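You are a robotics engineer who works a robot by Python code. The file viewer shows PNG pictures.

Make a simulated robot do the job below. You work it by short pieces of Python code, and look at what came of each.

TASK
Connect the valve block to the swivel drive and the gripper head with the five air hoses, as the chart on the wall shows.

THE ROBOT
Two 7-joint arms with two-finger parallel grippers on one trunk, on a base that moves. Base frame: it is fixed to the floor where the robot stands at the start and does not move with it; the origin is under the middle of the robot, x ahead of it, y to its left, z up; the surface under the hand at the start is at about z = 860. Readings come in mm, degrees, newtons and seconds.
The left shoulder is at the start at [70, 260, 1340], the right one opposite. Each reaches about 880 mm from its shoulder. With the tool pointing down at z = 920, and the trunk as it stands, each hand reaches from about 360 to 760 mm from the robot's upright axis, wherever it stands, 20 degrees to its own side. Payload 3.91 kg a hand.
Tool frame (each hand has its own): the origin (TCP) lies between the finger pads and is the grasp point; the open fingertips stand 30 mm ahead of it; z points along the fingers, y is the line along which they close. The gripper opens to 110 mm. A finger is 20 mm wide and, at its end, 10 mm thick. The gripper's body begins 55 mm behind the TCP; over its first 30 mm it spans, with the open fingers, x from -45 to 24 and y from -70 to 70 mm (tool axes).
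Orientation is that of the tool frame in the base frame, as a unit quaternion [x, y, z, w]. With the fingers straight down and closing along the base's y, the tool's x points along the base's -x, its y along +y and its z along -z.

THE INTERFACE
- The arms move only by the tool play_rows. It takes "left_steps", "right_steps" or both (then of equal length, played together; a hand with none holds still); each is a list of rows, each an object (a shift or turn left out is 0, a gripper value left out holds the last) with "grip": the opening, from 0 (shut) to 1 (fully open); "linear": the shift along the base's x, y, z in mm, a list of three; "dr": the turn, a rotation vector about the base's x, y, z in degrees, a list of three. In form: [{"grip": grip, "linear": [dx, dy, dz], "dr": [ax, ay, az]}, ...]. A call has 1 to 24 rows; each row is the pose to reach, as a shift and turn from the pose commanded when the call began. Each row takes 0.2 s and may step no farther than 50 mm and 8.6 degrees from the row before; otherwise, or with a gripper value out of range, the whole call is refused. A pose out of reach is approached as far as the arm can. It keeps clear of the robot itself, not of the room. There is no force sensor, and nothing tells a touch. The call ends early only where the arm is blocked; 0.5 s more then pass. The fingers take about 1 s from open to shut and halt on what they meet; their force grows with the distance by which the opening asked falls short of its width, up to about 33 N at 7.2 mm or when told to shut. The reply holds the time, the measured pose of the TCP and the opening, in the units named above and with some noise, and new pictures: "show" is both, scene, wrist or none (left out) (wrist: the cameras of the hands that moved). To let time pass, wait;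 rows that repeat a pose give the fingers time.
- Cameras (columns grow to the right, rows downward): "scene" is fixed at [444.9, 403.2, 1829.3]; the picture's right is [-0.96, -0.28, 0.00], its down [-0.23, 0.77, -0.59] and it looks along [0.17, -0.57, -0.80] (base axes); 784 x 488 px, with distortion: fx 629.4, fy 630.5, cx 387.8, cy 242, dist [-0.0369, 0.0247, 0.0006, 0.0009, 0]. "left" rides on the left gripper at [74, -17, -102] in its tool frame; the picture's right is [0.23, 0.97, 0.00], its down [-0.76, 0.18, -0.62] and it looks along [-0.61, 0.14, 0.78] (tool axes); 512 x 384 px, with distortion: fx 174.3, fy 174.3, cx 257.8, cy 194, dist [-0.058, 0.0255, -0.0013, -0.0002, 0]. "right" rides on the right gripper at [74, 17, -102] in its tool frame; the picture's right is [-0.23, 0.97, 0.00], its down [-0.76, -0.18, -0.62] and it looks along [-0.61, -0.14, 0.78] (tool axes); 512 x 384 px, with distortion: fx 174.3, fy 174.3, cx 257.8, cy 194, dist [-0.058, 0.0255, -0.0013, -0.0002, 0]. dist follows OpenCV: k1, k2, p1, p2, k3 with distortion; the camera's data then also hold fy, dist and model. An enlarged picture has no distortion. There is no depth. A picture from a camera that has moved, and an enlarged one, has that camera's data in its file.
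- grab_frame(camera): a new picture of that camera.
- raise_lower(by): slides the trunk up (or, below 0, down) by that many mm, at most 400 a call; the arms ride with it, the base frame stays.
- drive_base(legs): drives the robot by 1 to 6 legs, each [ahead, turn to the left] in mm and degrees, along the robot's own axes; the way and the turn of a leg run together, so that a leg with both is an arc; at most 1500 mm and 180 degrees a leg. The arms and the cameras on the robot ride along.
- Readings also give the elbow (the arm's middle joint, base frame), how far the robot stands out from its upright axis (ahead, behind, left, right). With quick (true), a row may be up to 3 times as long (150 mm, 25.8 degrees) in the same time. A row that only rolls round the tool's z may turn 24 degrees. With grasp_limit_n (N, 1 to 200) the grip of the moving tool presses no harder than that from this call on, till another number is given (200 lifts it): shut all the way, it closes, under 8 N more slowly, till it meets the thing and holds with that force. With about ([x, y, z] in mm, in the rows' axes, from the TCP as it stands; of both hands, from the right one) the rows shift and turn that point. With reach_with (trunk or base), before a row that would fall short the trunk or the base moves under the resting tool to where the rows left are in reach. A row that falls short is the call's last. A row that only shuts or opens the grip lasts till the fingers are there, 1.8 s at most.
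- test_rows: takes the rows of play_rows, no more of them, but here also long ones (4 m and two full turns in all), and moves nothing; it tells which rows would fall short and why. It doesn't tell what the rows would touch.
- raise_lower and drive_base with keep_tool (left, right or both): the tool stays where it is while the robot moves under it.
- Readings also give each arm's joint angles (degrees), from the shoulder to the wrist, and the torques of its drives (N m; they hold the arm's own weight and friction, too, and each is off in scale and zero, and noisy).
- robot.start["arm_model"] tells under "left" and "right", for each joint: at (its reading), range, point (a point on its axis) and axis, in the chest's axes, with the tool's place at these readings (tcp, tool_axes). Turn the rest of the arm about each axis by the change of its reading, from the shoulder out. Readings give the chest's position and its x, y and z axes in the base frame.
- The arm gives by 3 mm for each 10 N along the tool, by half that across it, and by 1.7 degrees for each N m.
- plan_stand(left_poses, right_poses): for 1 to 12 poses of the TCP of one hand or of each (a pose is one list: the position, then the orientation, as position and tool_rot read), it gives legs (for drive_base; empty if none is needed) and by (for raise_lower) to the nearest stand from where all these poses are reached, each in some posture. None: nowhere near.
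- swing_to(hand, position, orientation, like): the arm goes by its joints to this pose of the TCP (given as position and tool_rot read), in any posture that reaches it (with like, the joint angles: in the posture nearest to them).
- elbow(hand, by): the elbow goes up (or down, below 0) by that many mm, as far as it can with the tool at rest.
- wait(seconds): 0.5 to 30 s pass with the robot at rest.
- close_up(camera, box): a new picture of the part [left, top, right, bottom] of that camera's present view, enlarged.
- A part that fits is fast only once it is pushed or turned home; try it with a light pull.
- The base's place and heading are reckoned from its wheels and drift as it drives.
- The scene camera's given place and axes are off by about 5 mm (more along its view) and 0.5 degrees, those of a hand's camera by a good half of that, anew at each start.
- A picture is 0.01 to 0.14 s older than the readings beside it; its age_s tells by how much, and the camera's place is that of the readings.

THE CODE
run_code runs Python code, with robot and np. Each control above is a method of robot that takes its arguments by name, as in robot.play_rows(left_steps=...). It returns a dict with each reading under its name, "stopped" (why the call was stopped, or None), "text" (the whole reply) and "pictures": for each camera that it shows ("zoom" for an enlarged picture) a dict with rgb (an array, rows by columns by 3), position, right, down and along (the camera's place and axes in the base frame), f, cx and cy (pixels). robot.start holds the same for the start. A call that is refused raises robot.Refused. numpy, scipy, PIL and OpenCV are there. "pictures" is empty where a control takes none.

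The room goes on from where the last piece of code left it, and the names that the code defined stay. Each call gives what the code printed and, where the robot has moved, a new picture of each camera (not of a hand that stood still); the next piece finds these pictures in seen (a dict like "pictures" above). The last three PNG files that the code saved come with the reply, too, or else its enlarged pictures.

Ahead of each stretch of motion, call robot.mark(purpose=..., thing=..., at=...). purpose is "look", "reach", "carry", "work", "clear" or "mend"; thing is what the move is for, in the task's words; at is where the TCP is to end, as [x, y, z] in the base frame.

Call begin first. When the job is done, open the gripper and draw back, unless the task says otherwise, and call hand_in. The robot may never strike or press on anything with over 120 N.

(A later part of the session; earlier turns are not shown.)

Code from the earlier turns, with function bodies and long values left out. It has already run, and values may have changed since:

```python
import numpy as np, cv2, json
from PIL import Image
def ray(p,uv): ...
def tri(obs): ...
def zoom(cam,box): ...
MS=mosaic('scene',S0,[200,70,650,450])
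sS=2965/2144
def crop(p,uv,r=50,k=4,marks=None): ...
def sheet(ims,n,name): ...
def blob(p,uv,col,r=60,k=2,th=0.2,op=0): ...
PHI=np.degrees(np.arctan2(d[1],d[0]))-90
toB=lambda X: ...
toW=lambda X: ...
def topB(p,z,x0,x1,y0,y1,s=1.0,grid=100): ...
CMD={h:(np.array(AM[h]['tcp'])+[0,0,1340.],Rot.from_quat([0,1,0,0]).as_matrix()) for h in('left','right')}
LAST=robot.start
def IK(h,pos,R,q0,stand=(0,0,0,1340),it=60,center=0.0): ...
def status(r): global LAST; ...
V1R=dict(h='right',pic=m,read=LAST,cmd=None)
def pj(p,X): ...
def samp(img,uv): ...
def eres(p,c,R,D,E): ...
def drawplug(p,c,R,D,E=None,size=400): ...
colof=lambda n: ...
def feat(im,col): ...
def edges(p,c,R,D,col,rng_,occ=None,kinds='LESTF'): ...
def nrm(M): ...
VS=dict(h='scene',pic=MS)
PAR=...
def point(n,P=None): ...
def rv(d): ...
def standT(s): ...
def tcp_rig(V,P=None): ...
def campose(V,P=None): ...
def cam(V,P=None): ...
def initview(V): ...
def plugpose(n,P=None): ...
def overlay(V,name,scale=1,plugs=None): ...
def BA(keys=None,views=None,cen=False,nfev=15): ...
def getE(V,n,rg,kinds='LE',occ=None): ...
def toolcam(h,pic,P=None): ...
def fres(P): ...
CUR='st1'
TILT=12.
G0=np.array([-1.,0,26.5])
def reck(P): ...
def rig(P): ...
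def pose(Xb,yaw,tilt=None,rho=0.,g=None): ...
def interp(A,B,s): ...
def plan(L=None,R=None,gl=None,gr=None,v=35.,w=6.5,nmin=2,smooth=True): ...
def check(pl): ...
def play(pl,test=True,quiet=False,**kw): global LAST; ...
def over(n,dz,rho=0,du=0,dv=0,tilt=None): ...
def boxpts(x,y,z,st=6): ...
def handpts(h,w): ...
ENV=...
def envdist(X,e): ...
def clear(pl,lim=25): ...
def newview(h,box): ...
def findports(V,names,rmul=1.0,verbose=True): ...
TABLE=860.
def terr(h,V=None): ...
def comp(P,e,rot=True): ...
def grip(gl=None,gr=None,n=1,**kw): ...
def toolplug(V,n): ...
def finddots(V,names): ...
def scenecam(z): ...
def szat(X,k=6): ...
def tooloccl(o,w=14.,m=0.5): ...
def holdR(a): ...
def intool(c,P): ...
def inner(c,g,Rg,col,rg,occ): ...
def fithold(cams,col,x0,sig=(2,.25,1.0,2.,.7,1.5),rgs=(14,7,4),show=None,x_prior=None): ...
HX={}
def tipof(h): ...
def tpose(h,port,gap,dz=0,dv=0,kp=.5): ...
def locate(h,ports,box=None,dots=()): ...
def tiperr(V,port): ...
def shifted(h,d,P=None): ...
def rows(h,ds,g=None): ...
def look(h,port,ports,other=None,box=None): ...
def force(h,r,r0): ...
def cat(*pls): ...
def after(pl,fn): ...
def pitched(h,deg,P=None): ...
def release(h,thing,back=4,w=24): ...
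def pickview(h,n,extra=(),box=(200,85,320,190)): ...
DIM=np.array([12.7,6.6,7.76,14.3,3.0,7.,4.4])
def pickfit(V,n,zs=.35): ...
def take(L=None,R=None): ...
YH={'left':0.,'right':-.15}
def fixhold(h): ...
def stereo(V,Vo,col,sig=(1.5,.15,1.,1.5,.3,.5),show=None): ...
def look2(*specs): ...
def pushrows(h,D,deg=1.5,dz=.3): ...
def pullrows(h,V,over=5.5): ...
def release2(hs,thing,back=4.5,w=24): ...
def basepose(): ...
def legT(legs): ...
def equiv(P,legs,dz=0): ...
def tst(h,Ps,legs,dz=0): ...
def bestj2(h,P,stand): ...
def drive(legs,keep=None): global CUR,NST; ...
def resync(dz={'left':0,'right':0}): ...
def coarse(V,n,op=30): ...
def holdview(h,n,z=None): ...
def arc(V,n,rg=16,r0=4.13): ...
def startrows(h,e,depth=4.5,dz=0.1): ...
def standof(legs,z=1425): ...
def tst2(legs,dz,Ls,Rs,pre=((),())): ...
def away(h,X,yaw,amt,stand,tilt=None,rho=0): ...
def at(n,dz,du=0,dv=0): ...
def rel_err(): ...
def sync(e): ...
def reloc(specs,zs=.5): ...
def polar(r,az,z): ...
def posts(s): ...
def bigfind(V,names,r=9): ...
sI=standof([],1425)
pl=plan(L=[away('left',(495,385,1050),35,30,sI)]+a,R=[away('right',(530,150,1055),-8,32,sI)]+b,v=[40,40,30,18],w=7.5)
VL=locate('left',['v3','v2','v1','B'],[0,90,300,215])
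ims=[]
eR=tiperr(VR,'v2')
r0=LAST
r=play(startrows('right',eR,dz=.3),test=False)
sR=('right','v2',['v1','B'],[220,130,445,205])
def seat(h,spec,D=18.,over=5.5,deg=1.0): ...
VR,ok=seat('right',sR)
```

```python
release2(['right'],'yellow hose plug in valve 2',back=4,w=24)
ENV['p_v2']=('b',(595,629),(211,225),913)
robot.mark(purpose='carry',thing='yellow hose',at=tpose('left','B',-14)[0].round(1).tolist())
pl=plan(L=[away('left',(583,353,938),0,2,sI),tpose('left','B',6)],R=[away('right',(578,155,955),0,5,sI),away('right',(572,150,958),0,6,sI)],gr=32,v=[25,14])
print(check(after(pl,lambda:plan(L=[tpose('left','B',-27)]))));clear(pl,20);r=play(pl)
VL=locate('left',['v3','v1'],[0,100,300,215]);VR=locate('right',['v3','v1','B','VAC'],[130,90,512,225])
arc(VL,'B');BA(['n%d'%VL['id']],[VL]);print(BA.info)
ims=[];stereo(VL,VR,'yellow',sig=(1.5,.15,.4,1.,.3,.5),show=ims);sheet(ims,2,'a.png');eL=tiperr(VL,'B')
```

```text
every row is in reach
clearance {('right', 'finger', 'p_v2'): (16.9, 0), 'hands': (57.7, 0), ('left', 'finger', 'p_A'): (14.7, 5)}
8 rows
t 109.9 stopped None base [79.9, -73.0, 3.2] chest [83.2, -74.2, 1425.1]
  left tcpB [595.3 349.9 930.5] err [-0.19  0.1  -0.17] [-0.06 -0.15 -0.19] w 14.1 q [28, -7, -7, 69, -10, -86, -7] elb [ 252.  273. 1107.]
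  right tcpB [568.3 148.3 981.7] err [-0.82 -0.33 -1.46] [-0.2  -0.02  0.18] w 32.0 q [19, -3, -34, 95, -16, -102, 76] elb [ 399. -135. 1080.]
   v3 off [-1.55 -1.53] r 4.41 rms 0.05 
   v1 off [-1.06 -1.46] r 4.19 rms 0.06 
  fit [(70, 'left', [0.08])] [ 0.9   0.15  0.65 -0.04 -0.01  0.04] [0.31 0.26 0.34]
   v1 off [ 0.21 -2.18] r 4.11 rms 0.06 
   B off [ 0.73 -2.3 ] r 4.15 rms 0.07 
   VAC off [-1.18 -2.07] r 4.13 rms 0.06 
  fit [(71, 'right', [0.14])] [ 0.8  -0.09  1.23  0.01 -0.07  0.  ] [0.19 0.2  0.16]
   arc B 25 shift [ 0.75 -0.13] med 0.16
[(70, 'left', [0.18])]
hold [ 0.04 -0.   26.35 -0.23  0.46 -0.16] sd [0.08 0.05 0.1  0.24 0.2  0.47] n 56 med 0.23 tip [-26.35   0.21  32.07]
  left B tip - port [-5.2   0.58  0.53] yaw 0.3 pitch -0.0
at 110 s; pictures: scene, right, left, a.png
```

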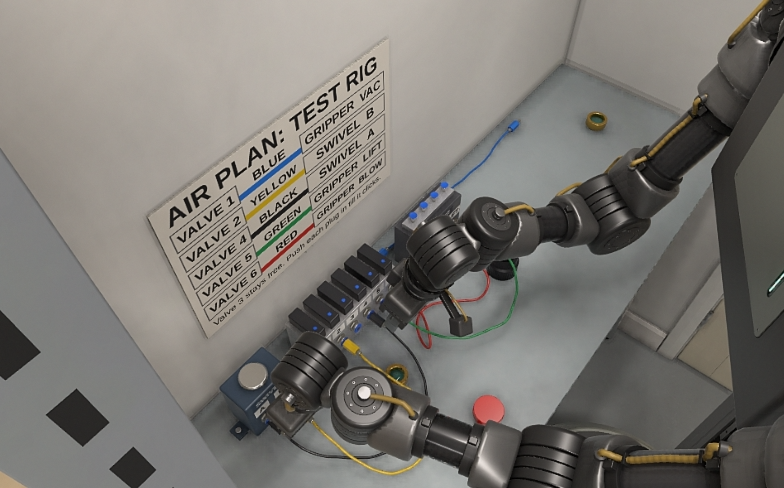

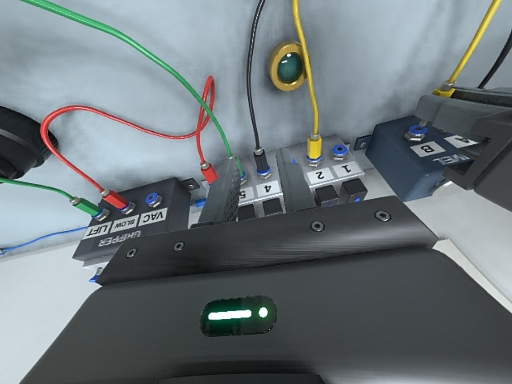

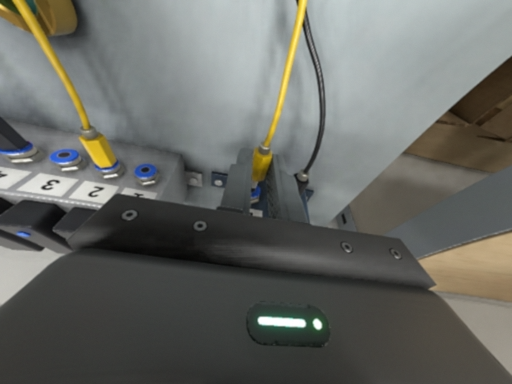

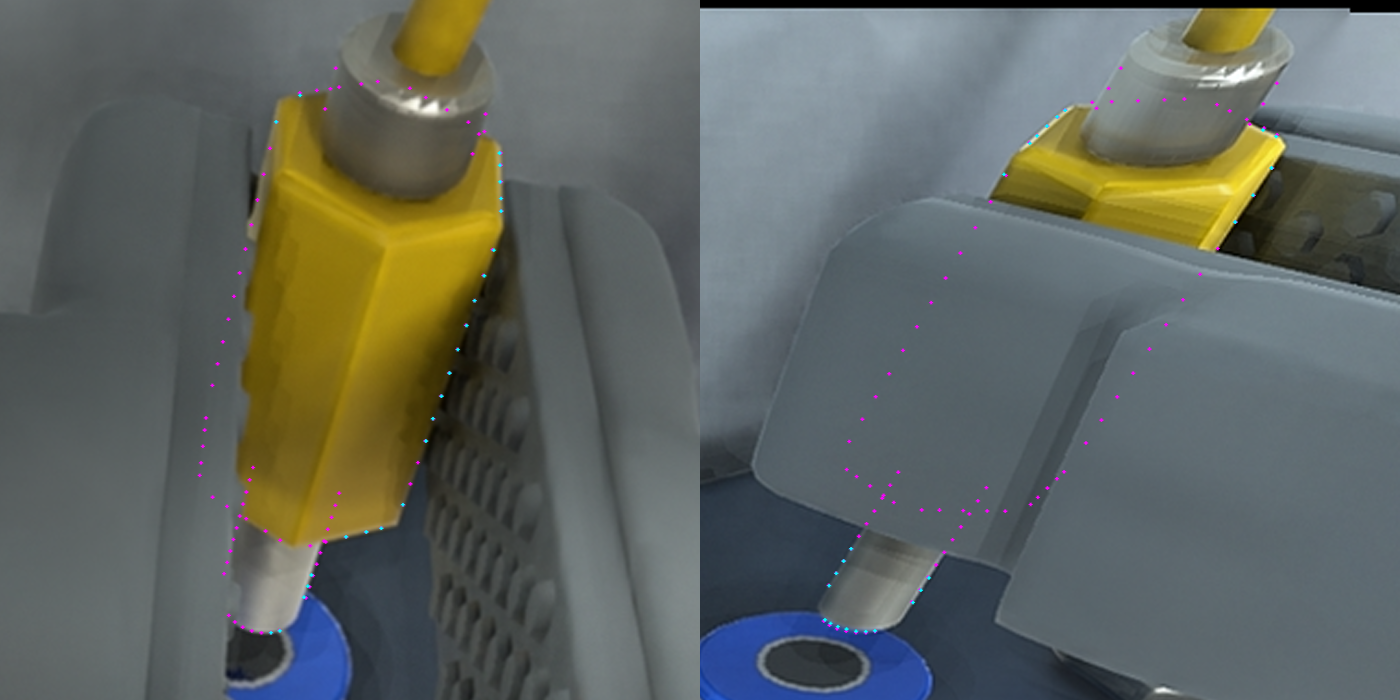

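```python
robot.mark(purpose='work',thing='yellow hose plug into swivel B',at=tpose('left','B',-14)[0].round(1).tolist())
r0=LAST
r=play(startrows('left',eL*[1,.8,1],dz=.3),test=False);print('force',force('left',r,r0))
sL=('left','B',['v3','v1'],[15,125,300,205])
VL,=look2(sL)
if VL['e'][0]>2.3 and abs(VL['e'][1])<.7 and abs(VL['e'][2]+.3)<.8 and VL['lag'][0]>-2:
    VL,ok=seat('left',sL);print(ok)
```

```text
5 rows
t 111.3 stopped None base [79.9, -73.0, 3.2] chest [82.7, -74.4, 1425.1]
  left tcpB [604.  348.2 930.6] err [-1.25 -1.07  0.16] [-0.23  0.05 -0.09] w 14.1 q [29, -7, -7, 66, -10, -85, -7] elb [ 260.  276. 1115.]
  right tcpB [567.9 148.  981.7] err [-1.24 -0.62 -1.46] [-0.2  -0.02  0.18] w 32.0 q [19, -3, -34, 95, -16, -102, 76] elb [ 399. -135. 1080.]
force [5.6 1.2 0. ]
  left B tip - port [ 3.32  0.27 -0.02] yaw 0.3 pitch -0.2
     ports ['v3', 'v1'] tool - command [-0.34  0.69  0.18]
7 rows
t 113.1 stopped None base [79.8, -73.0, 3.2] chest [78.4, -73.0, 1427.1]
  left tcpB [614.6 350.1 931.1] err [-8.17  0.76  0.88] [-0.12  1.07 -0.08] w 14.1 q [32, -8, -8, 62, -9, -83, -7] elb [ 276.  279. 1124.]
  right tcpB [565.5 147.4 984.5] err [-3.61 -1.2   1.34] [-0.18 -0.13  0.18] w 32.0 q [19, -3, -34, 95, -16, -102, 76] elb [ 399. -135. 1080.]
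force [15.3  0.8  1.5]
  left B tip - port [13.68  0.36  0.18] yaw 0.4 pitch -0.2
     ports ['v3', 'v1'] tool - command [-7.52  0.68  0.62]
4 rows
t 114.1 stopped None base [80.2, -73.0, 3.1] chest [83.9, -76.0, 1425.7]
  left tcpB [613.4 348.7 930.3] err [ 3.7  -0.61  0.08] [-0.07 -0.21 -0.21] w 14.1 q [30, -7, -7, 65, -10, -83, -7] elb [ 266.  275. 1115.]
  right tcpB [569.5 147.5 981.2] err [ 0.38 -1.12 -1.96] [-0.2   0.11 -0.04] w 32.0 q [19, -3, -34, 95, -16, -102, 76] elb [ 398. -136. 1079.]
force [-5.   2.1  1.4]
  left B tip - port [13.42  0.32  0.34] yaw 0.2 pitch 1.0
     ports ['v3', 'v1'] tool - command [4.67 0.73 0.04]
True
at 114 s; pictures: scene, left, a.png
```

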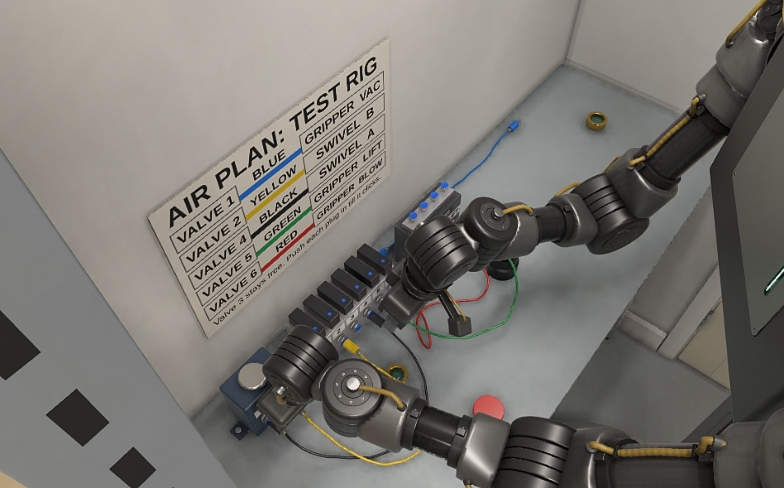

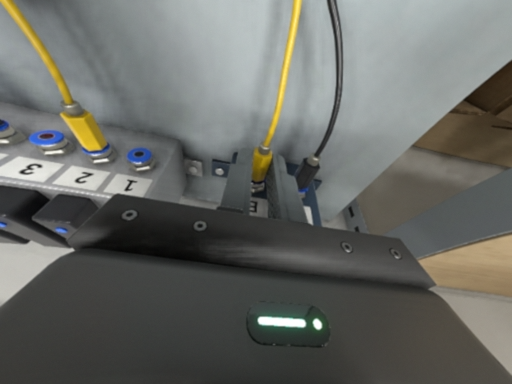

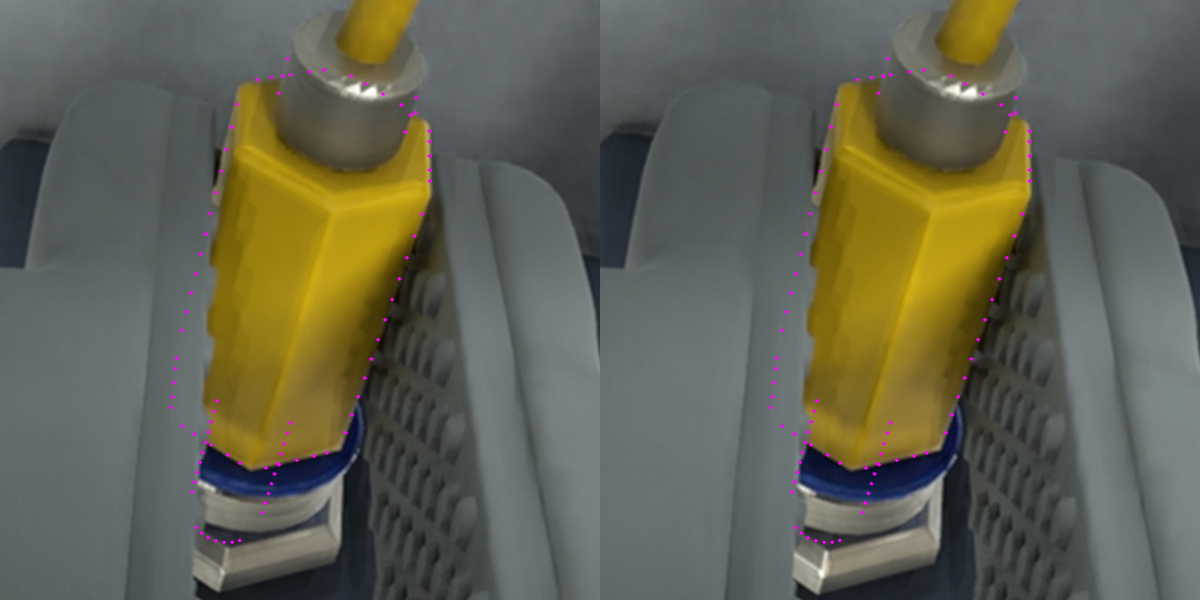

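```python
release2(['left'],'yellow hose plug in swivel B',back=4,w=24)
ENV['p_B']=('b',(595,629),(342,356),913)
a=crop(MS,np.array((920,500))*sS,40,6);b=crop(V1R['pic'],np.array((998,939))/.8,40,6)
c_=crop(MS,np.array((1678,8))*sS+[0,30],40,6);d=crop(V1R['pic'],np.array((105,805))/.8,40,6)
sheet([a,b,c_,d],4,'a.png');print(np.array((920,500))*sS-40,np.array((998,939))/.8-40)
```

```text
[1232.29  651.46] [1207.5  1133.75]
at 117 s; pictures: scene, left, a.png
```

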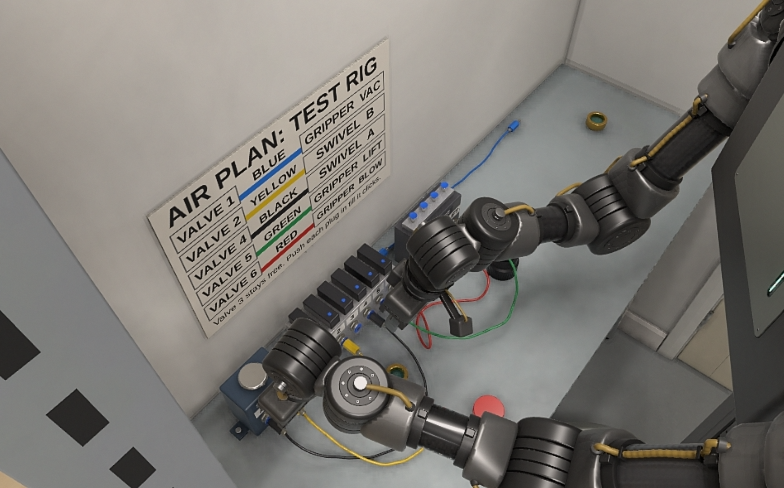

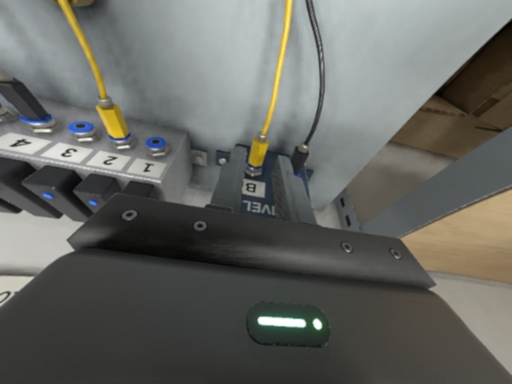

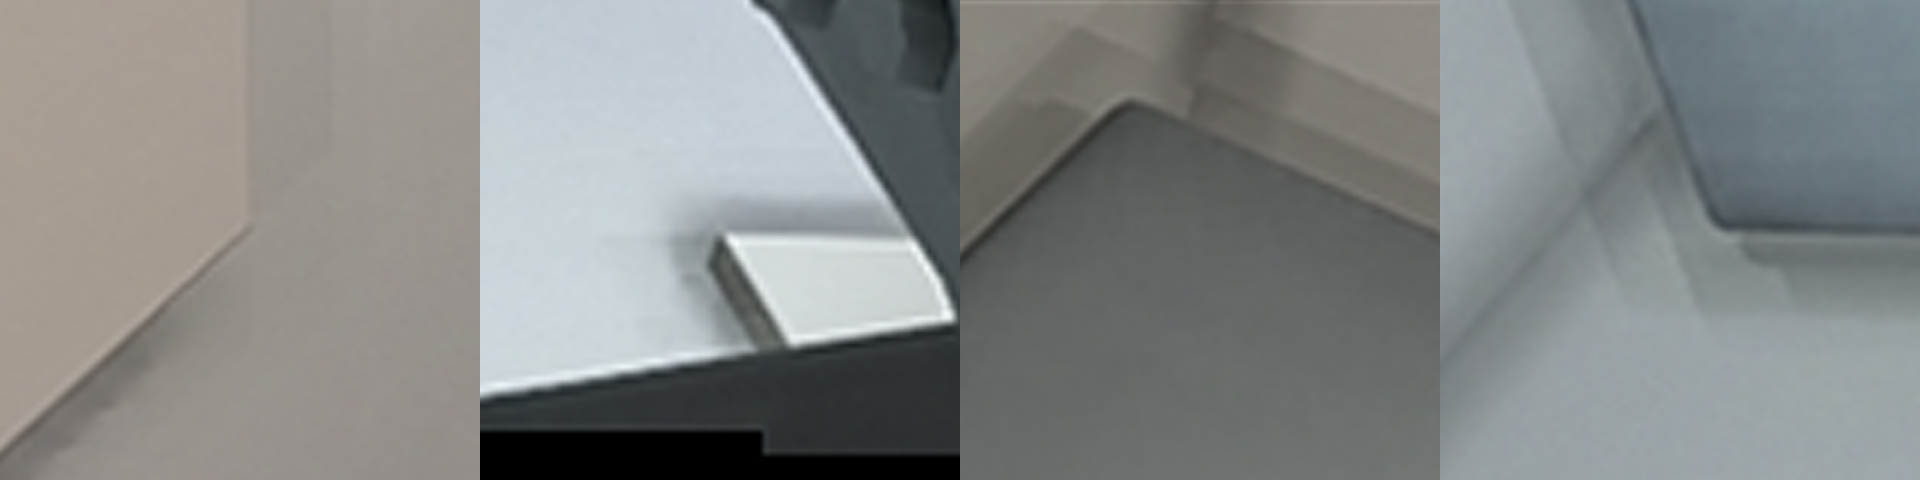

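```python
cS=cam(VS);cR=cam(V1R)
X,e=tri([(cS,np.array([1232.29+251/6,651.46+228/6])),(cR,np.array([1207.5+(724-480)/6,1133.75+234/6]))]);print('chart front corner',toB(X),e)
o,d=ray(cR,np.array([1207.5+(708-480)/6,1133.75+262/6]));o,d=toB(o),toB(d);t=(toB(X)[2]-o[2])/d[2];print('chart back corner',o+d*t)
o0=np.array((1678,8))*sS+[0,30]-40;o1=np.array((105,805))/.8-40
X,e=tri([(cS,o0+np.array([1128-960,98])/6),(cR,o1+np.array([1718-1440,231])/6)]);print('bench corner',toB(X),e)
X,e=tri([(cS,o0+np.array([1195-960,60])/6),(cR,o1+np.array([1600-1440,170])/6)])
oa,da=ray(cS,o0+np.array([1197-960,50])/6);ob,db=ray(cR,o1+np.array([1500-1440,292])/6);oa,da,ob,db=map(toB,(oa,da,ob,db))
s=np.linalg.solve(np.array([da[:2],-db[:2]]).T,(ob-oa)[:2]);print('wall corner',(oa+da*s[0])[:2])
Image.fromarray(topB(cR,862,560,780,-520,120,2.2,50)).save('a.png')
```

```text
chart front corner [ 744.92  -41.14 1010.2 ] [0.06, 0.06]
chart back corner [ 748.17  -41.49 1010.2 ]
bench corner [ 745.52 -700.78  859.12] [0.17, 0.17]
wall corner [ 750.04 -722.64]
at 117 s; pictures: a.png
```

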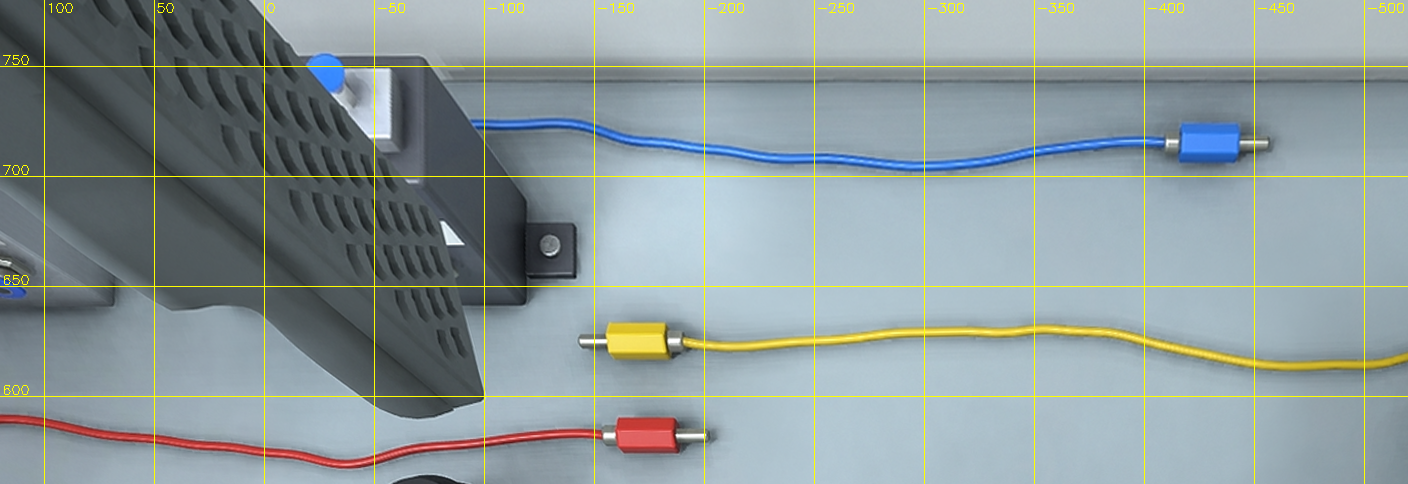

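```python
ENV['wall']=('b',(748,900),(-900,2000),3000);ENV['rwall']=('b',(-900,900),(-900,-718),3000);ENV['chart']=('b',(744.9,900),(-42,380),3000)
TB=6.;RB_=17.5;GB=np.array([-1.,0,29.2])
def bluepose(dz=0,du=0,dv=0,dy=0,rho=RB_):
    return pose((PAR['blueR'][0]+du,PAR['blueR'][1]+dv,PAR['zp'][0]+dz),PAR['blueR'][2],TB,rho,GB+[0,dy,0])
for tn,dz in((-46,-70),(-49,-70),(-49,-90),(-52,-90)):
    lg=[[0,tn]];s=standof(lg,1425+dz)
    hiL=away('left',(575,-130,1000),55,30,s);hiR=pose((600,-410,1000),-70,TB,26)
    Ls=[hiL]*5+[away('left',(650,-190,960),62,20,s),away('left',(665,-195,902),65,8,s),pose((665,-195,864),65),pose((680,-190,864),75),pose((650,-215,864),55)]
    Rs=[hiR,bluepose(35,-11),bluepose(-2),pose((650,-575,905),-95,TB,14),pose((460,-600,925),-110,TB,16)]+[pose((500,-520,945),-100,TB,18)]*5
    print(tn,dz,round(s[2]-PHI),tst2(lg,dz,Ls,Rs,([away('left',(560,350,1000),10,18,sI)],[away('right',(570,120,1000),-10,14,sI)])))
for b in(8,14,20):
    lg=[[0,b-26.3]];s=standof(lg,1425)
    for dz in(0,-35,-70):
        print(b,dz,tst2(lg,dz,[away('left',(520,290,1010),20,28,s),away('left',(570,255,950),3,10,s),tpose('left','v1',5),tpose('left','v1',-27)],
          [away('right',(530,0,1010),-20,30,s),away('right',(570,-8,950),-3,12,s,TB),pose((596,-7.4,905),0,TB),pose((628,-7.4,905),0,TB)]))
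```

```text
-46 -70 -20 every row is in reach
-49 -70 -23 every row is in reach
-49 -90 -23 every row is in reach
-52 -90 -26 every row is in reach
8 0 every row is in reach
8 -35 every row is in reach
8 -70 left hand would fall short: row 2, 3, 4 (row 2: the arm would meet the robot's body; short by 31.0 mm and 9.0 degrees)
14 0 every row is in reach
14 -35 every row is in reach
14 -70 left hand would fall short: row 2, 3, 4 (row 2: the arm would meet the robot's body; short by 20.0 mm and 6.0 degrees)
20 0 every row is in reach
20 -35 every row is in reach
20 -70 left hand would fall short: row 2, 3 (row 2: the arm would meet the robot's body; short by 4.0 mm and 1.0 degrees)
at 117 s; pictures: scene
```

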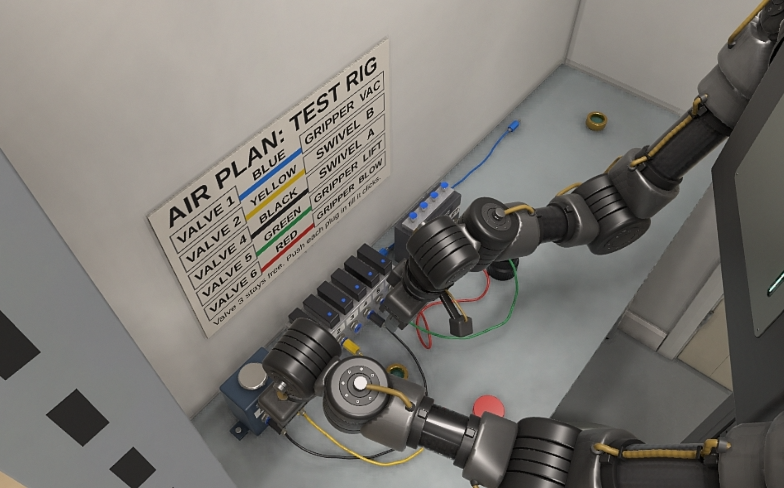

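```python
for tn,dz in((-46,0),(-48,0),(-46,-30),(-48,-30)):
    lg=[[0,tn]];s=standof(lg,1425+dz)
    hiL=away('left',(575,-130,1030),55,30,s);hiR=pose((600,-410,1030),-70,TB,26)
    Ls=[hiL]*5+[away('left',(650,-190,960),62,20,s),away('left',(665,-195,902),65,8,s),pose((665,-195,864),65),pose((680,-190,864),75),pose((650,-215,864),55)]
    Rs=[hiR,bluepose(35,-11),bluepose(-2),pose((650,-575,905),-95,TB,14),pose((460,-600,925),-110,TB,16)]+[pose((500,-520,945),-100,TB,18)]*5
    print(tn,dz,round(s[2]-PHI),tst2(lg,dz,Ls,Rs,([away('left',(560,350,1000),10,18,sI)],[away('right',(570,120,1000),-10,14,sI)])))
```

```text
-46 0 -20 every row is in reach
-48 0 -22 every row is in reach
-46 -30 -20 every row is in reach
-48 -30 -22 every row is in reach
at 117 s; pictures: scene
```

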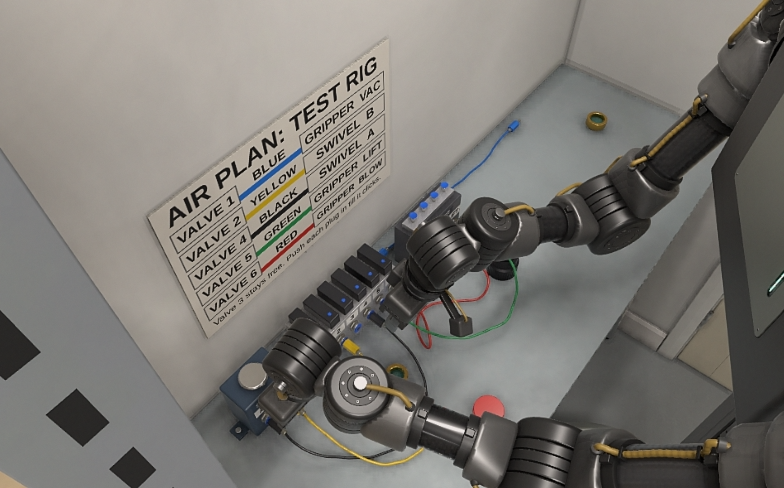

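```python
print({k:np.round(v,2).tolist() for k,v in PAR.items() if not (k[0]=='n' and k[1:].isdigit())})
print(CUR, HX, YH, DIM, ENV, G0, GB, TB, RB_, TILT)
status(LAST)
print(LAST['text'])
r=robot.grab_frame(camera='scene')
Image.fromarray(r['pictures']['scene']['rgb']).resize((1568,976),Image.LANCZOS).save('s.png')
```

```text
{'S': [1.74, -2.44, -3.37, -0.34, -0.86, 0.17], 'he_left': [-6.5, -0.01, 2.26, -0.01, 0.07, 0.22], 'he_right': [-3.14, -1.34, -0.19, -0.25, -0.05, -0.34], 'st0': [-3.3, 2.14, 0.02], 'st1': [-3.64, 1.99, -0.07], 'port': [904.76, 33.03, 349.06, 40.0, -51.41, 44.05], 'dot': [656.98, 964.73], 'cup': [666.11, 990.64, -96.42, 30.02], 'zp': [866.44], 'redL': [581.01, 278.56, 90.07], 'redR': [580.73, -175.77, -89.99], 'greenL': [355.82, 33.45, 89.1], 'yellowL': [623.23, -171.77, 89.97], 'blackL': [453.99, 157.57, 90.69], 'blackR': [459.27, -296.74, -89.16], 'blueR': [712.81, -428.49, -90.5], 'yellowR': [623.3, -626.14, -89.89], 'greenR': [344.59, -421.02, -91.66], 'fing': [9.73, 55.83, 29.91, 0.25], 'st2': [-4.49, 1.63, -0.21], 'st3': [-4.87, 1.64, -0.46], 'st4': [-5.14, 1.17, 0.02]}
st4 {'left': array([ 0.04, -0.  , 26.35, -0.23,  0.46, -0.16]), 'right': array([ 0.08, -0.09, 25.89, -0.08, -0.41, -0.06])} {'left': 0.0, 'right': -0.15} [12.7   6.6   7.76 14.3   3.    7.    4.4 ] {'valve': ('b', (642, 713), (68, 270), 964), 'ports': ('b', (628.7, 642), (-106, 400), 913), 'swivel': ('b', (642, 700), (324, 414), 969), 'head': ('b', (642, 691), (-121, 16), 961), 'cups': ('b', (652, 681), (-113, 10), 990), 'lens': ('c', (524, -96.6), 29, 920), 'ring1': ('c', (534.6, 200), 19, 880), 'ring2': ('c', (576, -553), 25, 880), 'ring3': ('c', (425, -568), 20, 880), 'cap': ('c', (385, 152), 25, 868), 'plate': ('b', (380, 470), (-491, -376), 885), 'wall': ('b', (748, 900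), (-900, 2000), 3000), 'rwall': ('b', (-900, 900), (-900, -718), 3000), 'rack': ('b', (335, 750), (515, 1500), 2500), 'p_BLOW': ('b', (595, 629), (-59, -44), 913), 'p_v6': ('b', (595, 629), (79, 93), 913), 'p_v4': ('b', (595, 629), (145, 159), 913), 'p_A': ('b', (595, 629), (382, 396), 913), 'p_v5': ('b', (595, 629), (112, 126), 913), 'p_LIFT': ('b', (595, 629), (-103, -88), 913), 'p_v2': ('b', (595, 629), (211, 225), 913), 'p_B': ('b', (595, 629), (342, 356), 913), 'chart': ('b', (744.9, 900), (-42, 380), 3000)} [-1.   0.  26.5] [-1.   0.  29.2] 6.0 17.5 12.0
t 116.9 stopped None base [79.9, -73.0, 3.2] chest [82.4, -73.7, 1425.7]
  left tcpB [604.1 351.1 959.1] err [0.39 1.83 0.88] [-0.41  0.08  0.11] w 24.2 q [29, -8, -6, 72, -11, -89, -7] elb [ 265.  269. 1114.]
  right tcpB [568.4 149.4 982.9] err [-0.76  0.78 -0.26] [-0.2  -0.02  0.18] w 32.0 q [19, -3, -34, 95, -16, -102, 76] elb [ 398. -136. 1079.]
time_s: 116.9
left_position: [693.5, 85.7, 959.1]
left_tool_rot: [0.198, 0.974, -0.026, 0.11]
left_gripper_width: 24.2
left_joint angles: [29.0, -7.9, -5.7, 71.7, -10.7, -89.0, -7.0]
left_joint torques: [22.09, -3.9, 0.15, 6.29, 0.07, 0.13, 0.03]
left_elbow: [349.2, 143.8, 1114.4]
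right_position: [581.4, -85.8, 982.9]
right_tool_rot: [0.201, 0.969, 0.012, 0.141]
right_gripper_width: 32.0
right_joint angles: [19.3, -3.3, -34.3, 95.2, -16.0, -101.7, 76.3]
right_joint torques: [12.43, -6.44, 2.15, 6.8, 0.19, 0.14, -0.02]
right_elbow: [312.8, -280.9, 1078.9]
left joints allow a turn about the tool's z of: [310.0, -120.0]
trunk travel left (down, up): [-935.0, 5.0]
robot x, y, heading: [79.9, -73.0, 3.2]
stands out: [654.0, 284.0, 324.0, 323.0]
chest position: [82.4, -73.7, 1425.7]
chest axes: [[0.9985, 0.0545, -0.0003], [-0.0545, 0.9985, 0.0], [0.0003, 0.0, 1.0]]
at 117 s; pictures: s.png
```

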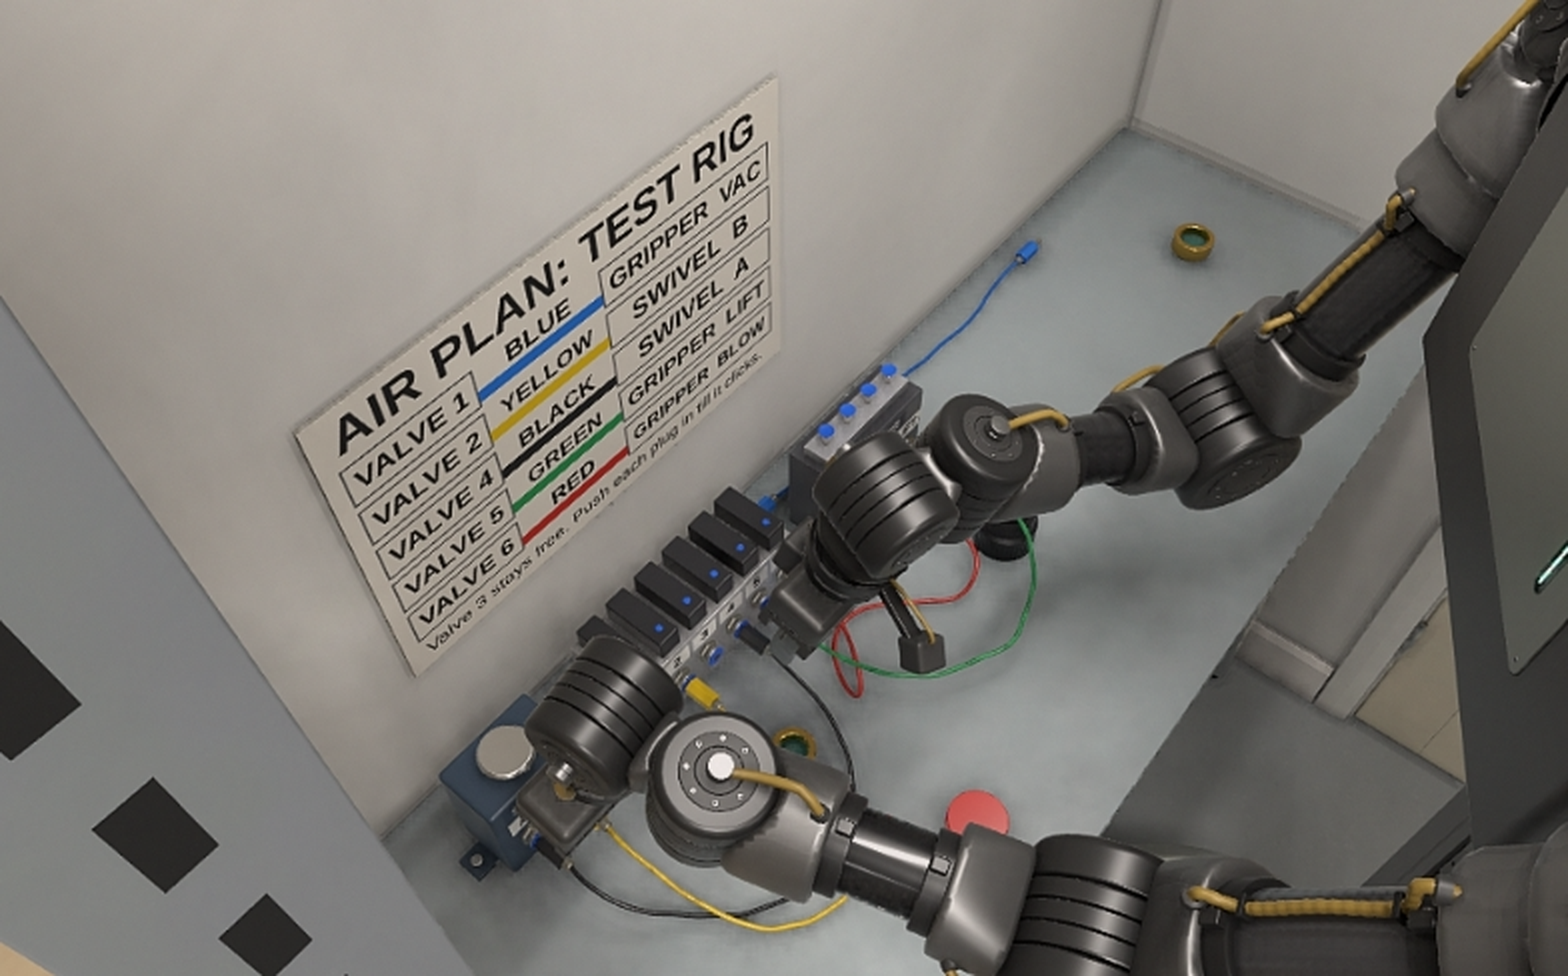

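```python
lg=[[0,-47]];s=standof(lg);sI=standof([])
print(s,sI,toB(np.r_[s[:2],0]))
hiL=away('left',(560,-120,1040),55,30,s);hiR=pose((535,-360,1040),-62,TB,24)
wl=[away('left',(560,345,1000),10,18,sI),equiv(hiL,lg)];wr=[away('right',(570,125,1005),-6,10,sI),equiv(hiR,lg)]
pl=plan(L=wl,R=wr,gl=36,gr=24,v=40,w=7.5)
print(len(pl['left']),check(pl));clear(pl,60)
def sweepclear(Ps,turn,lim=70):
    res={}
    _,_,p,a=legT([])
    for f in np.linspace(0,1,16):
        R,t,_,_=legT([[0,turn*f]]) if f else (np.eye(3),np.zeros(3),0,0)
        for h,P in Ps.items():
            P=rig((R@P[0]+t,R@P[1]))
            for k,X in handpts(h,36).items():
                X=toB(X@P[1].T+P[0])
                for e in ENV:
                    d=envdist(X,ENV[e])
                    if d<res.get((h,k,e),(lim,))[0]: res[h,k,e]=(round(float(d),1),round(f,2))
    print('sweep',res)
sweepclear({'left':wl[-1],'right':wr[-1]},-47)
print(tst2(lg,0,[hiL]*4,[hiR,bluepose(70,-25),bluepose(35,-11),bluepose(0,0)],pre=(wl,wr)))
for h,w in(('left',wl),('right',wr)):
    q=np.array(LAST[h+'_joint angles'])
    for P,g in pl[h]:
        q,er,pts=IK(h,*P,q,sI)
    print(h,q.round(0),er,toB(pts).round(0))
```

```text
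(np.float64(79.9), np.float64(-73.0), -43.8, 1425) (np.float64(79.9), np.float64(-73.0), 3.2, 1425) [102.15 -35.76   0.  ]
17 every row is in reach
clearance {('left', 'finger', 'ports'): (35.6, 0), ('left', 'finger', 'swivel'): (33.6, 0), ('left', 'finger', 'p_A'): (26.1, 0), ('left', 'finger', 'p_B'): (27.0, 0), ('right', 'finger', 'p_v4'): (53.6, 0), ('right', 'finger', 'p_v5'): (51.6, 0), 'hands': (33.4, 13), ('right', 'finger', 'cups'): (54.1, 16)}
sweep {('right', 'finger', 'valve'): (69.1, np.float64(0.0)), ('right', 'finger', 'cups'): (41.0, np.float64(0.13)), ('right', 'finger', 'head'): (65.3, np.float64(0.2))}
every row is in reach
left [  28.   18.  -64.  123.   21. -107.  124.] 0.0003323746745063013 [[  10.  183. 1425.]
 [ -45.  230. 1425.]
 [ -38.  291. 1330.]
 [   8.  429. 1106.]
 [ 211.  340. 1182.]
 [ 273.  332. 1227.]
 [ 292.  352. 1180.]
 [ 336.  403. 1063.]]
right [  12.   -3.  -13.  117.   -9. -102.   64.] 0.000406184875728048 [[ 296.  -62. 1425.]
 [ 351. -109. 1425.]
 [ 362.  -88. 1314.]
 [ 401.  -12. 1061.]
 [ 492.  166. 1184.]
 [ 508.  224. 1232.]
 [ 521.  246. 1183.]
 [ 554.  299. 1063.]]
at 117 s; pictures: scene
```

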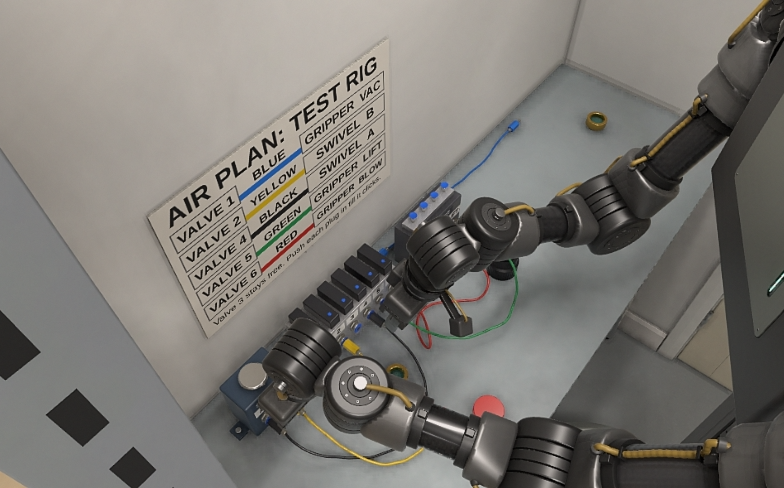

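```python
hiL=away('left',(560,-100,1040),55,30,s);hiR=pose((532,-372,1045),-62,TB,24)
wl=[away('left',(565,350,990),8,14,sI),equiv(hiL,lg)];wr=[away('right',(568,125,1000),-6,8,sI),equiv(hiR,lg)]
pl=plan(L=wl,R=wr,gl=36,gr=24,v=40,w=7.5)
print(len(pl['left']),check(pl));clear(pl,60);sweepclear({'left':wl[-1],'right':wr[-1]},-47)
t=tst2(lg,0,[hiL]*4,[hiR,bluepose(70,-25),bluepose(35,-11),bluepose(0,0)],pre=(wl,wr));print(t)
assert 'short' not in t
robot.mark(purpose='reach',thing='blue hose',at=bluepose(0,0)[0].round(1).tolist())
r=play(pl)
for h in CMD: print(h,'elbow radius',np.linalg.norm(np.array(r[h+'_elbow'][:2])-s[:2]))
```

```text
17 every row is in reach
clearance {('left', 'finger', 'ports'): (36.8, 0), ('left', 'finger', 'swivel'): (34.5, 0), ('left', 'finger', 'p_A'): (27.1, 0), ('left', 'finger', 'p_B'): (28.2, 0), ('right', 'finger', 'p_v4'): (55.0, 0), ('right', 'finger', 'p_v5'): (52.8, 0), 'hands': (58.8, 12), ('right', 'finger', 'cups'): (51.7, 16)}
sweep {('right', 'finger', 'cups'): (44.0, np.float64(0.13)), ('right', 'finger', 'head'): (69.0, np.float64(0.13))}
every row is in reach
17 rows
t 120.9 stopped None base [79.9, -73.0, 3.2] chest [82.3, -73.6, 1425.8]
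  left tcpB [ 453.8  253.1 1063.4] err [1.01 0.75 0.67] [ 0.04 -0.13 -0.03] w 36.0 q [24, 20, -60, 126, 14, -107, 126] elb [ 155.  392. 1100.]
  right tcpB [ 631.4   45.8 1066.6] err [-1.87 -0.97 -1.66] [-0.21 -0.08  0.04] w 24.0 q [12, -2, -12, 118, -8, -103, 62] elb [ 366. -172. 1064.]
left elbow radius 431.04739878579477
right elbow radius 297.18899710453616
at 121 s; pictures: scene, right, left
```

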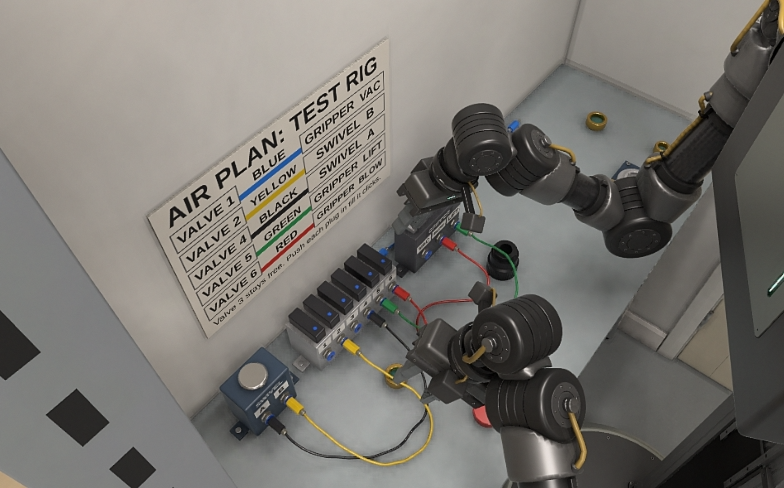

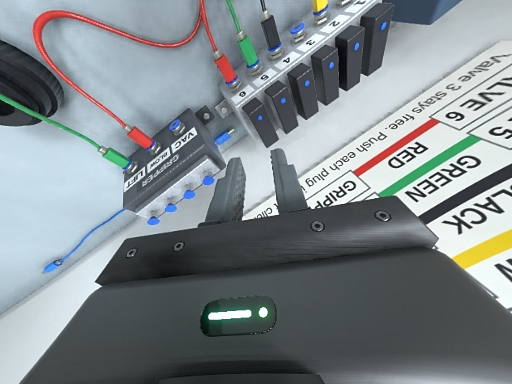

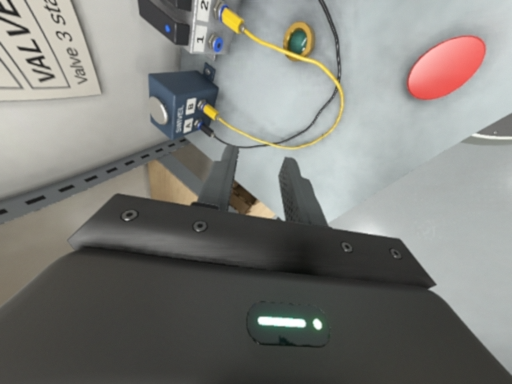

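```python
z1=zoom('right',[170,85,270,160]);z2=zoom('right',[30,170,190,290]);z3=szat(toW([640,-50,900]),3.5)
sheet([cv2.resize(z['rgb'],(800,600)) for z in(z1,z2)],2,'a.png');Image.fromarray(z3['rgb']).save('b.png')
```

```text
at 121 s; pictures: a.png, b.png
```

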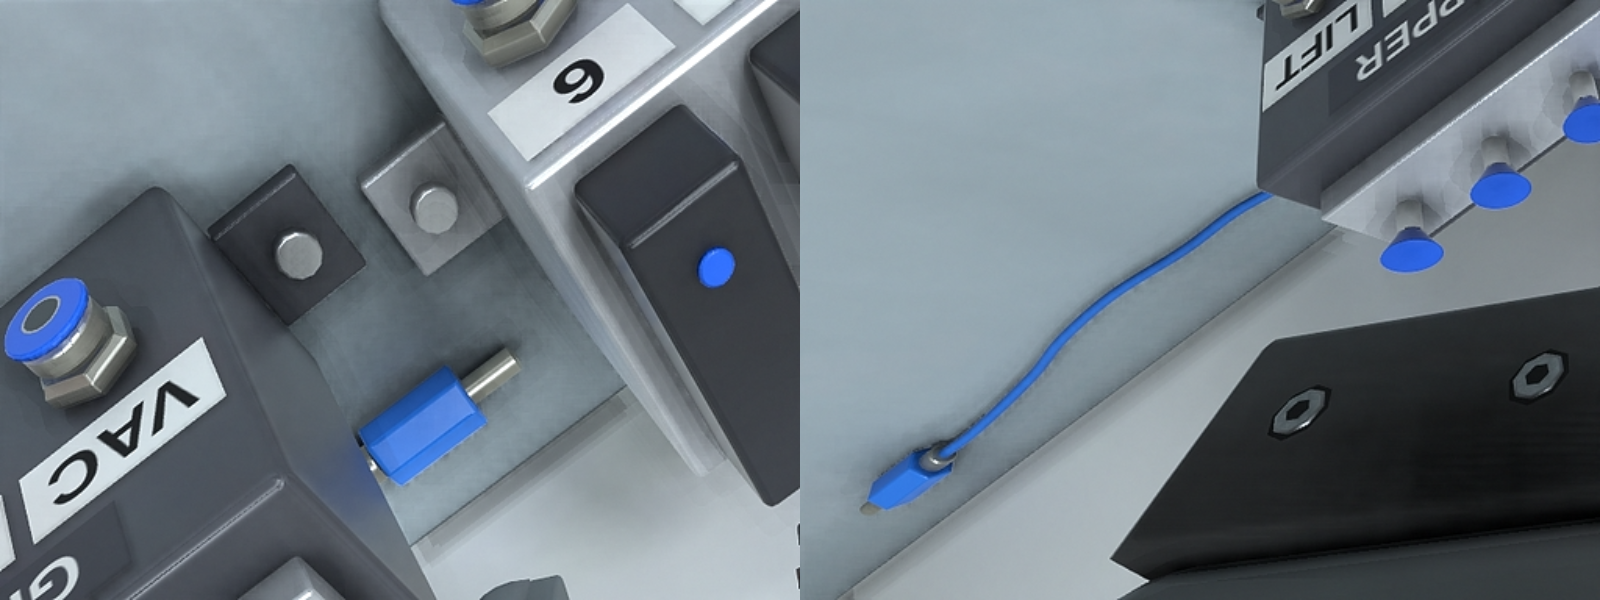

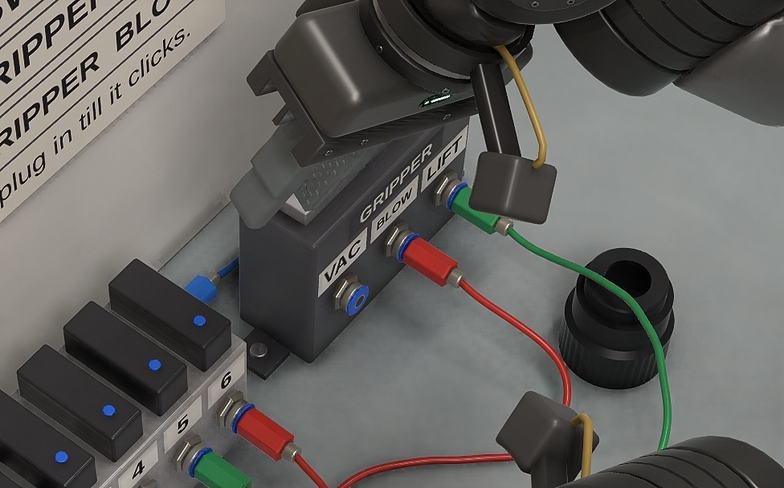

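```python
V=newview('right',[20,20,340,290]);V['sp']=.6
finddots(V,['d3','d4','d5','d6']);findports(V,['VAC','v3']);print(list(V['pts']))
BA(['n%d'%V['id']],[V]);print(BA.info,PAR['n%d'%V['id']])
c=cam(V);print(c['rgb'].shape)
Image.fromarray(topB(c,TABLE+3,600,780,-470,110,2.5,50)).save('a.png')
```

```text
VAC off [-1.   -2.39] r 4.13 rms 0.07 
   v3 off [ 0.25 -2.69] r 4.37 rms 0.06 
['d3', 'd4', 'd5', 'd6', 'VAC', 'v3']
[(75, 'right', [0.14])] [ 0.71  0.39  1.01 -0.01 -0.04 -0.03]
(1735, 2103, 3)
at 121 s; pictures: a.png
```

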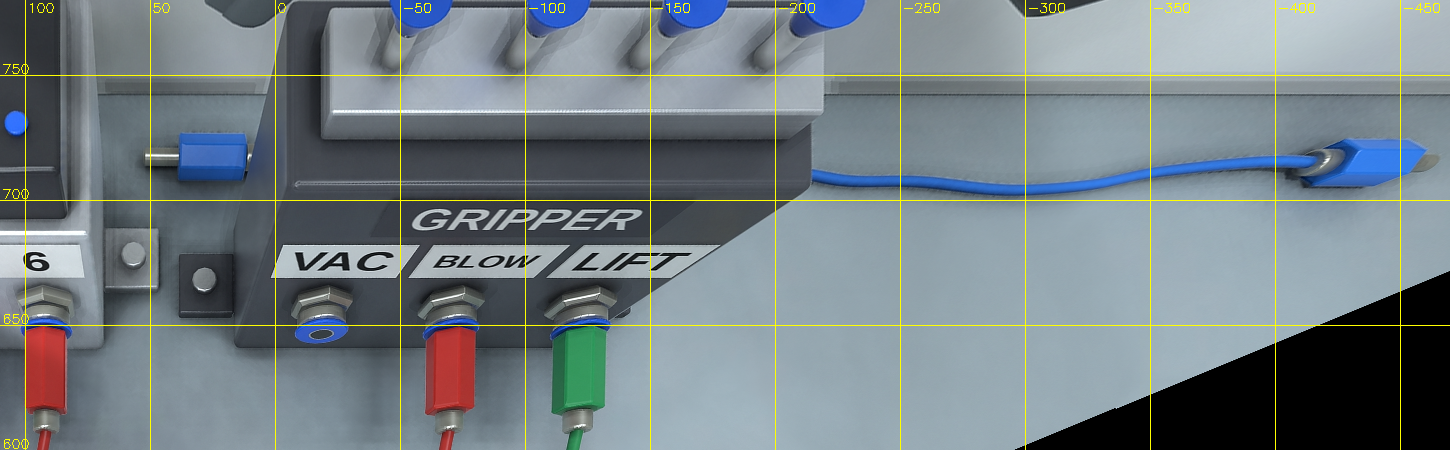

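```python
PAR['blueL']=np.array([715.5,25.,90.])
robot.mark(purpose='reach',thing='blue hose',at=bluepose(0,0)[0].round(1).tolist())
e0=rel_err();r=drive(lg);sync(e0);status(r)
```

```text
t 123.6 stopped None base [81.6, -75.3, -43.7] chest [82.7, -73.3, 1425.7]
  left tcpB [ 554.3  -88.6 1062.9] err [-0.25  7.78  0.17] [-0.2  -0.12  0.3 ] w 36.0 q [24, 20, -60, 126, 14, -107, 126] elb [ 449.  221. 1097.]
  right tcpB [ 528.6 -361.7 1067.5] err [ 0.77  6.94 -0.76] [-0.37  0.19  0.41] w 24.0 q [12, -2, -12, 118, -8, -103, 62] elb [ 190. -320. 1060.]
t 123.6 stopped None base [81.6, -75.3, -43.7] chest [82.7, -73.3, 1425.7]
  left tcpB [ 554.3  -88.6 1062.9] err [0.51 0.37 0.47] [0. 0. 0.] w 36.0 q [24, 20, -60, 126, 14, -107, 126] elb [ 449.  221. 1097.]
  right tcpB [ 528.6 -361.7 1067.5] err [-0.94 -0.48 -1.16] [0. 0. 0.] w 24.0 q [12, -2, -12, 118, -8, -103, 62] elb [ 190. -320. 1060.]
at 124 s; pictures: scene, right, left
```

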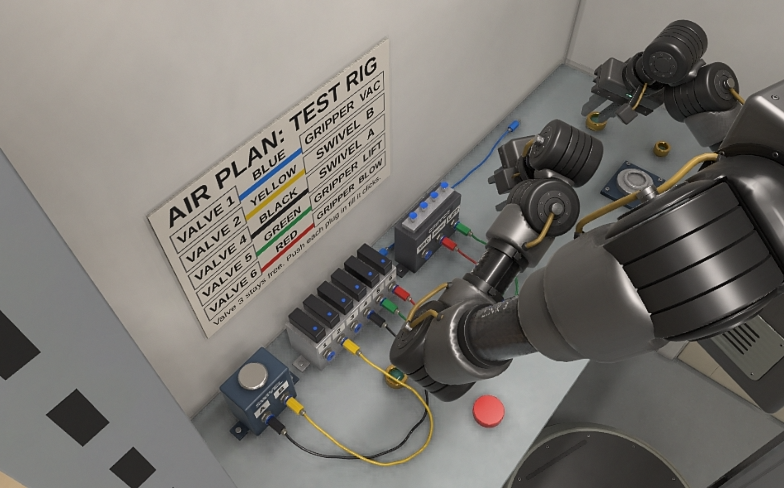

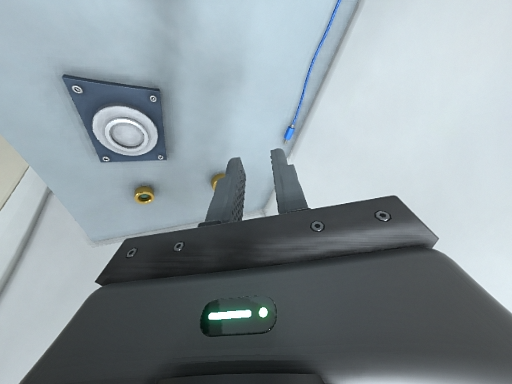

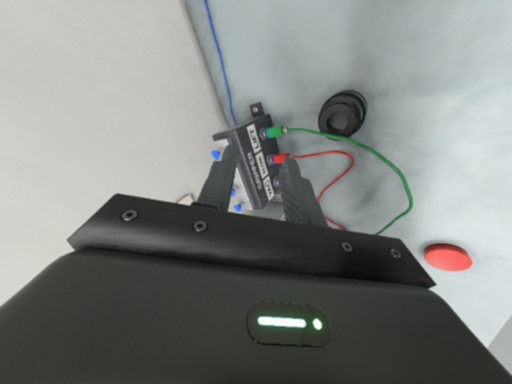

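```python
print(CUR,PAR[CUR])
Vr=newview('right',[250,90,335,154]);coarse(Vr,'blueR',14)
Vl=newview('left',[200,100,320,220]);Vl['sp']=.7
bigfind(Vl,['VAC'],12)
c=cam(Vl)
for n in('k4','k1'):
    u=pj(c,point(n));o=blob(Vl['pic'],u,'blue',60,2);print(n,u,o)
print(Vl['pts'],pj(c,point('VAC')),Vr['cen'],pj(cam(Vr),plugpose('blueR')[0]))
overlay(Vl,'a.png',plugs=[]);overlay(Vr,'b.png',plugs=['blueR'])
```

```text
st5 [-5.14  1.17  0.02]
k4 [170.91 391.97] [180.25 413.89]
k1 [302.95 719.94] [314.02 733.59]
{} [566.61 562.58] {'blueR': array([369.71, 372.61])} [358.19 384.25]
at 124 s; pictures: a.png, b.png
```

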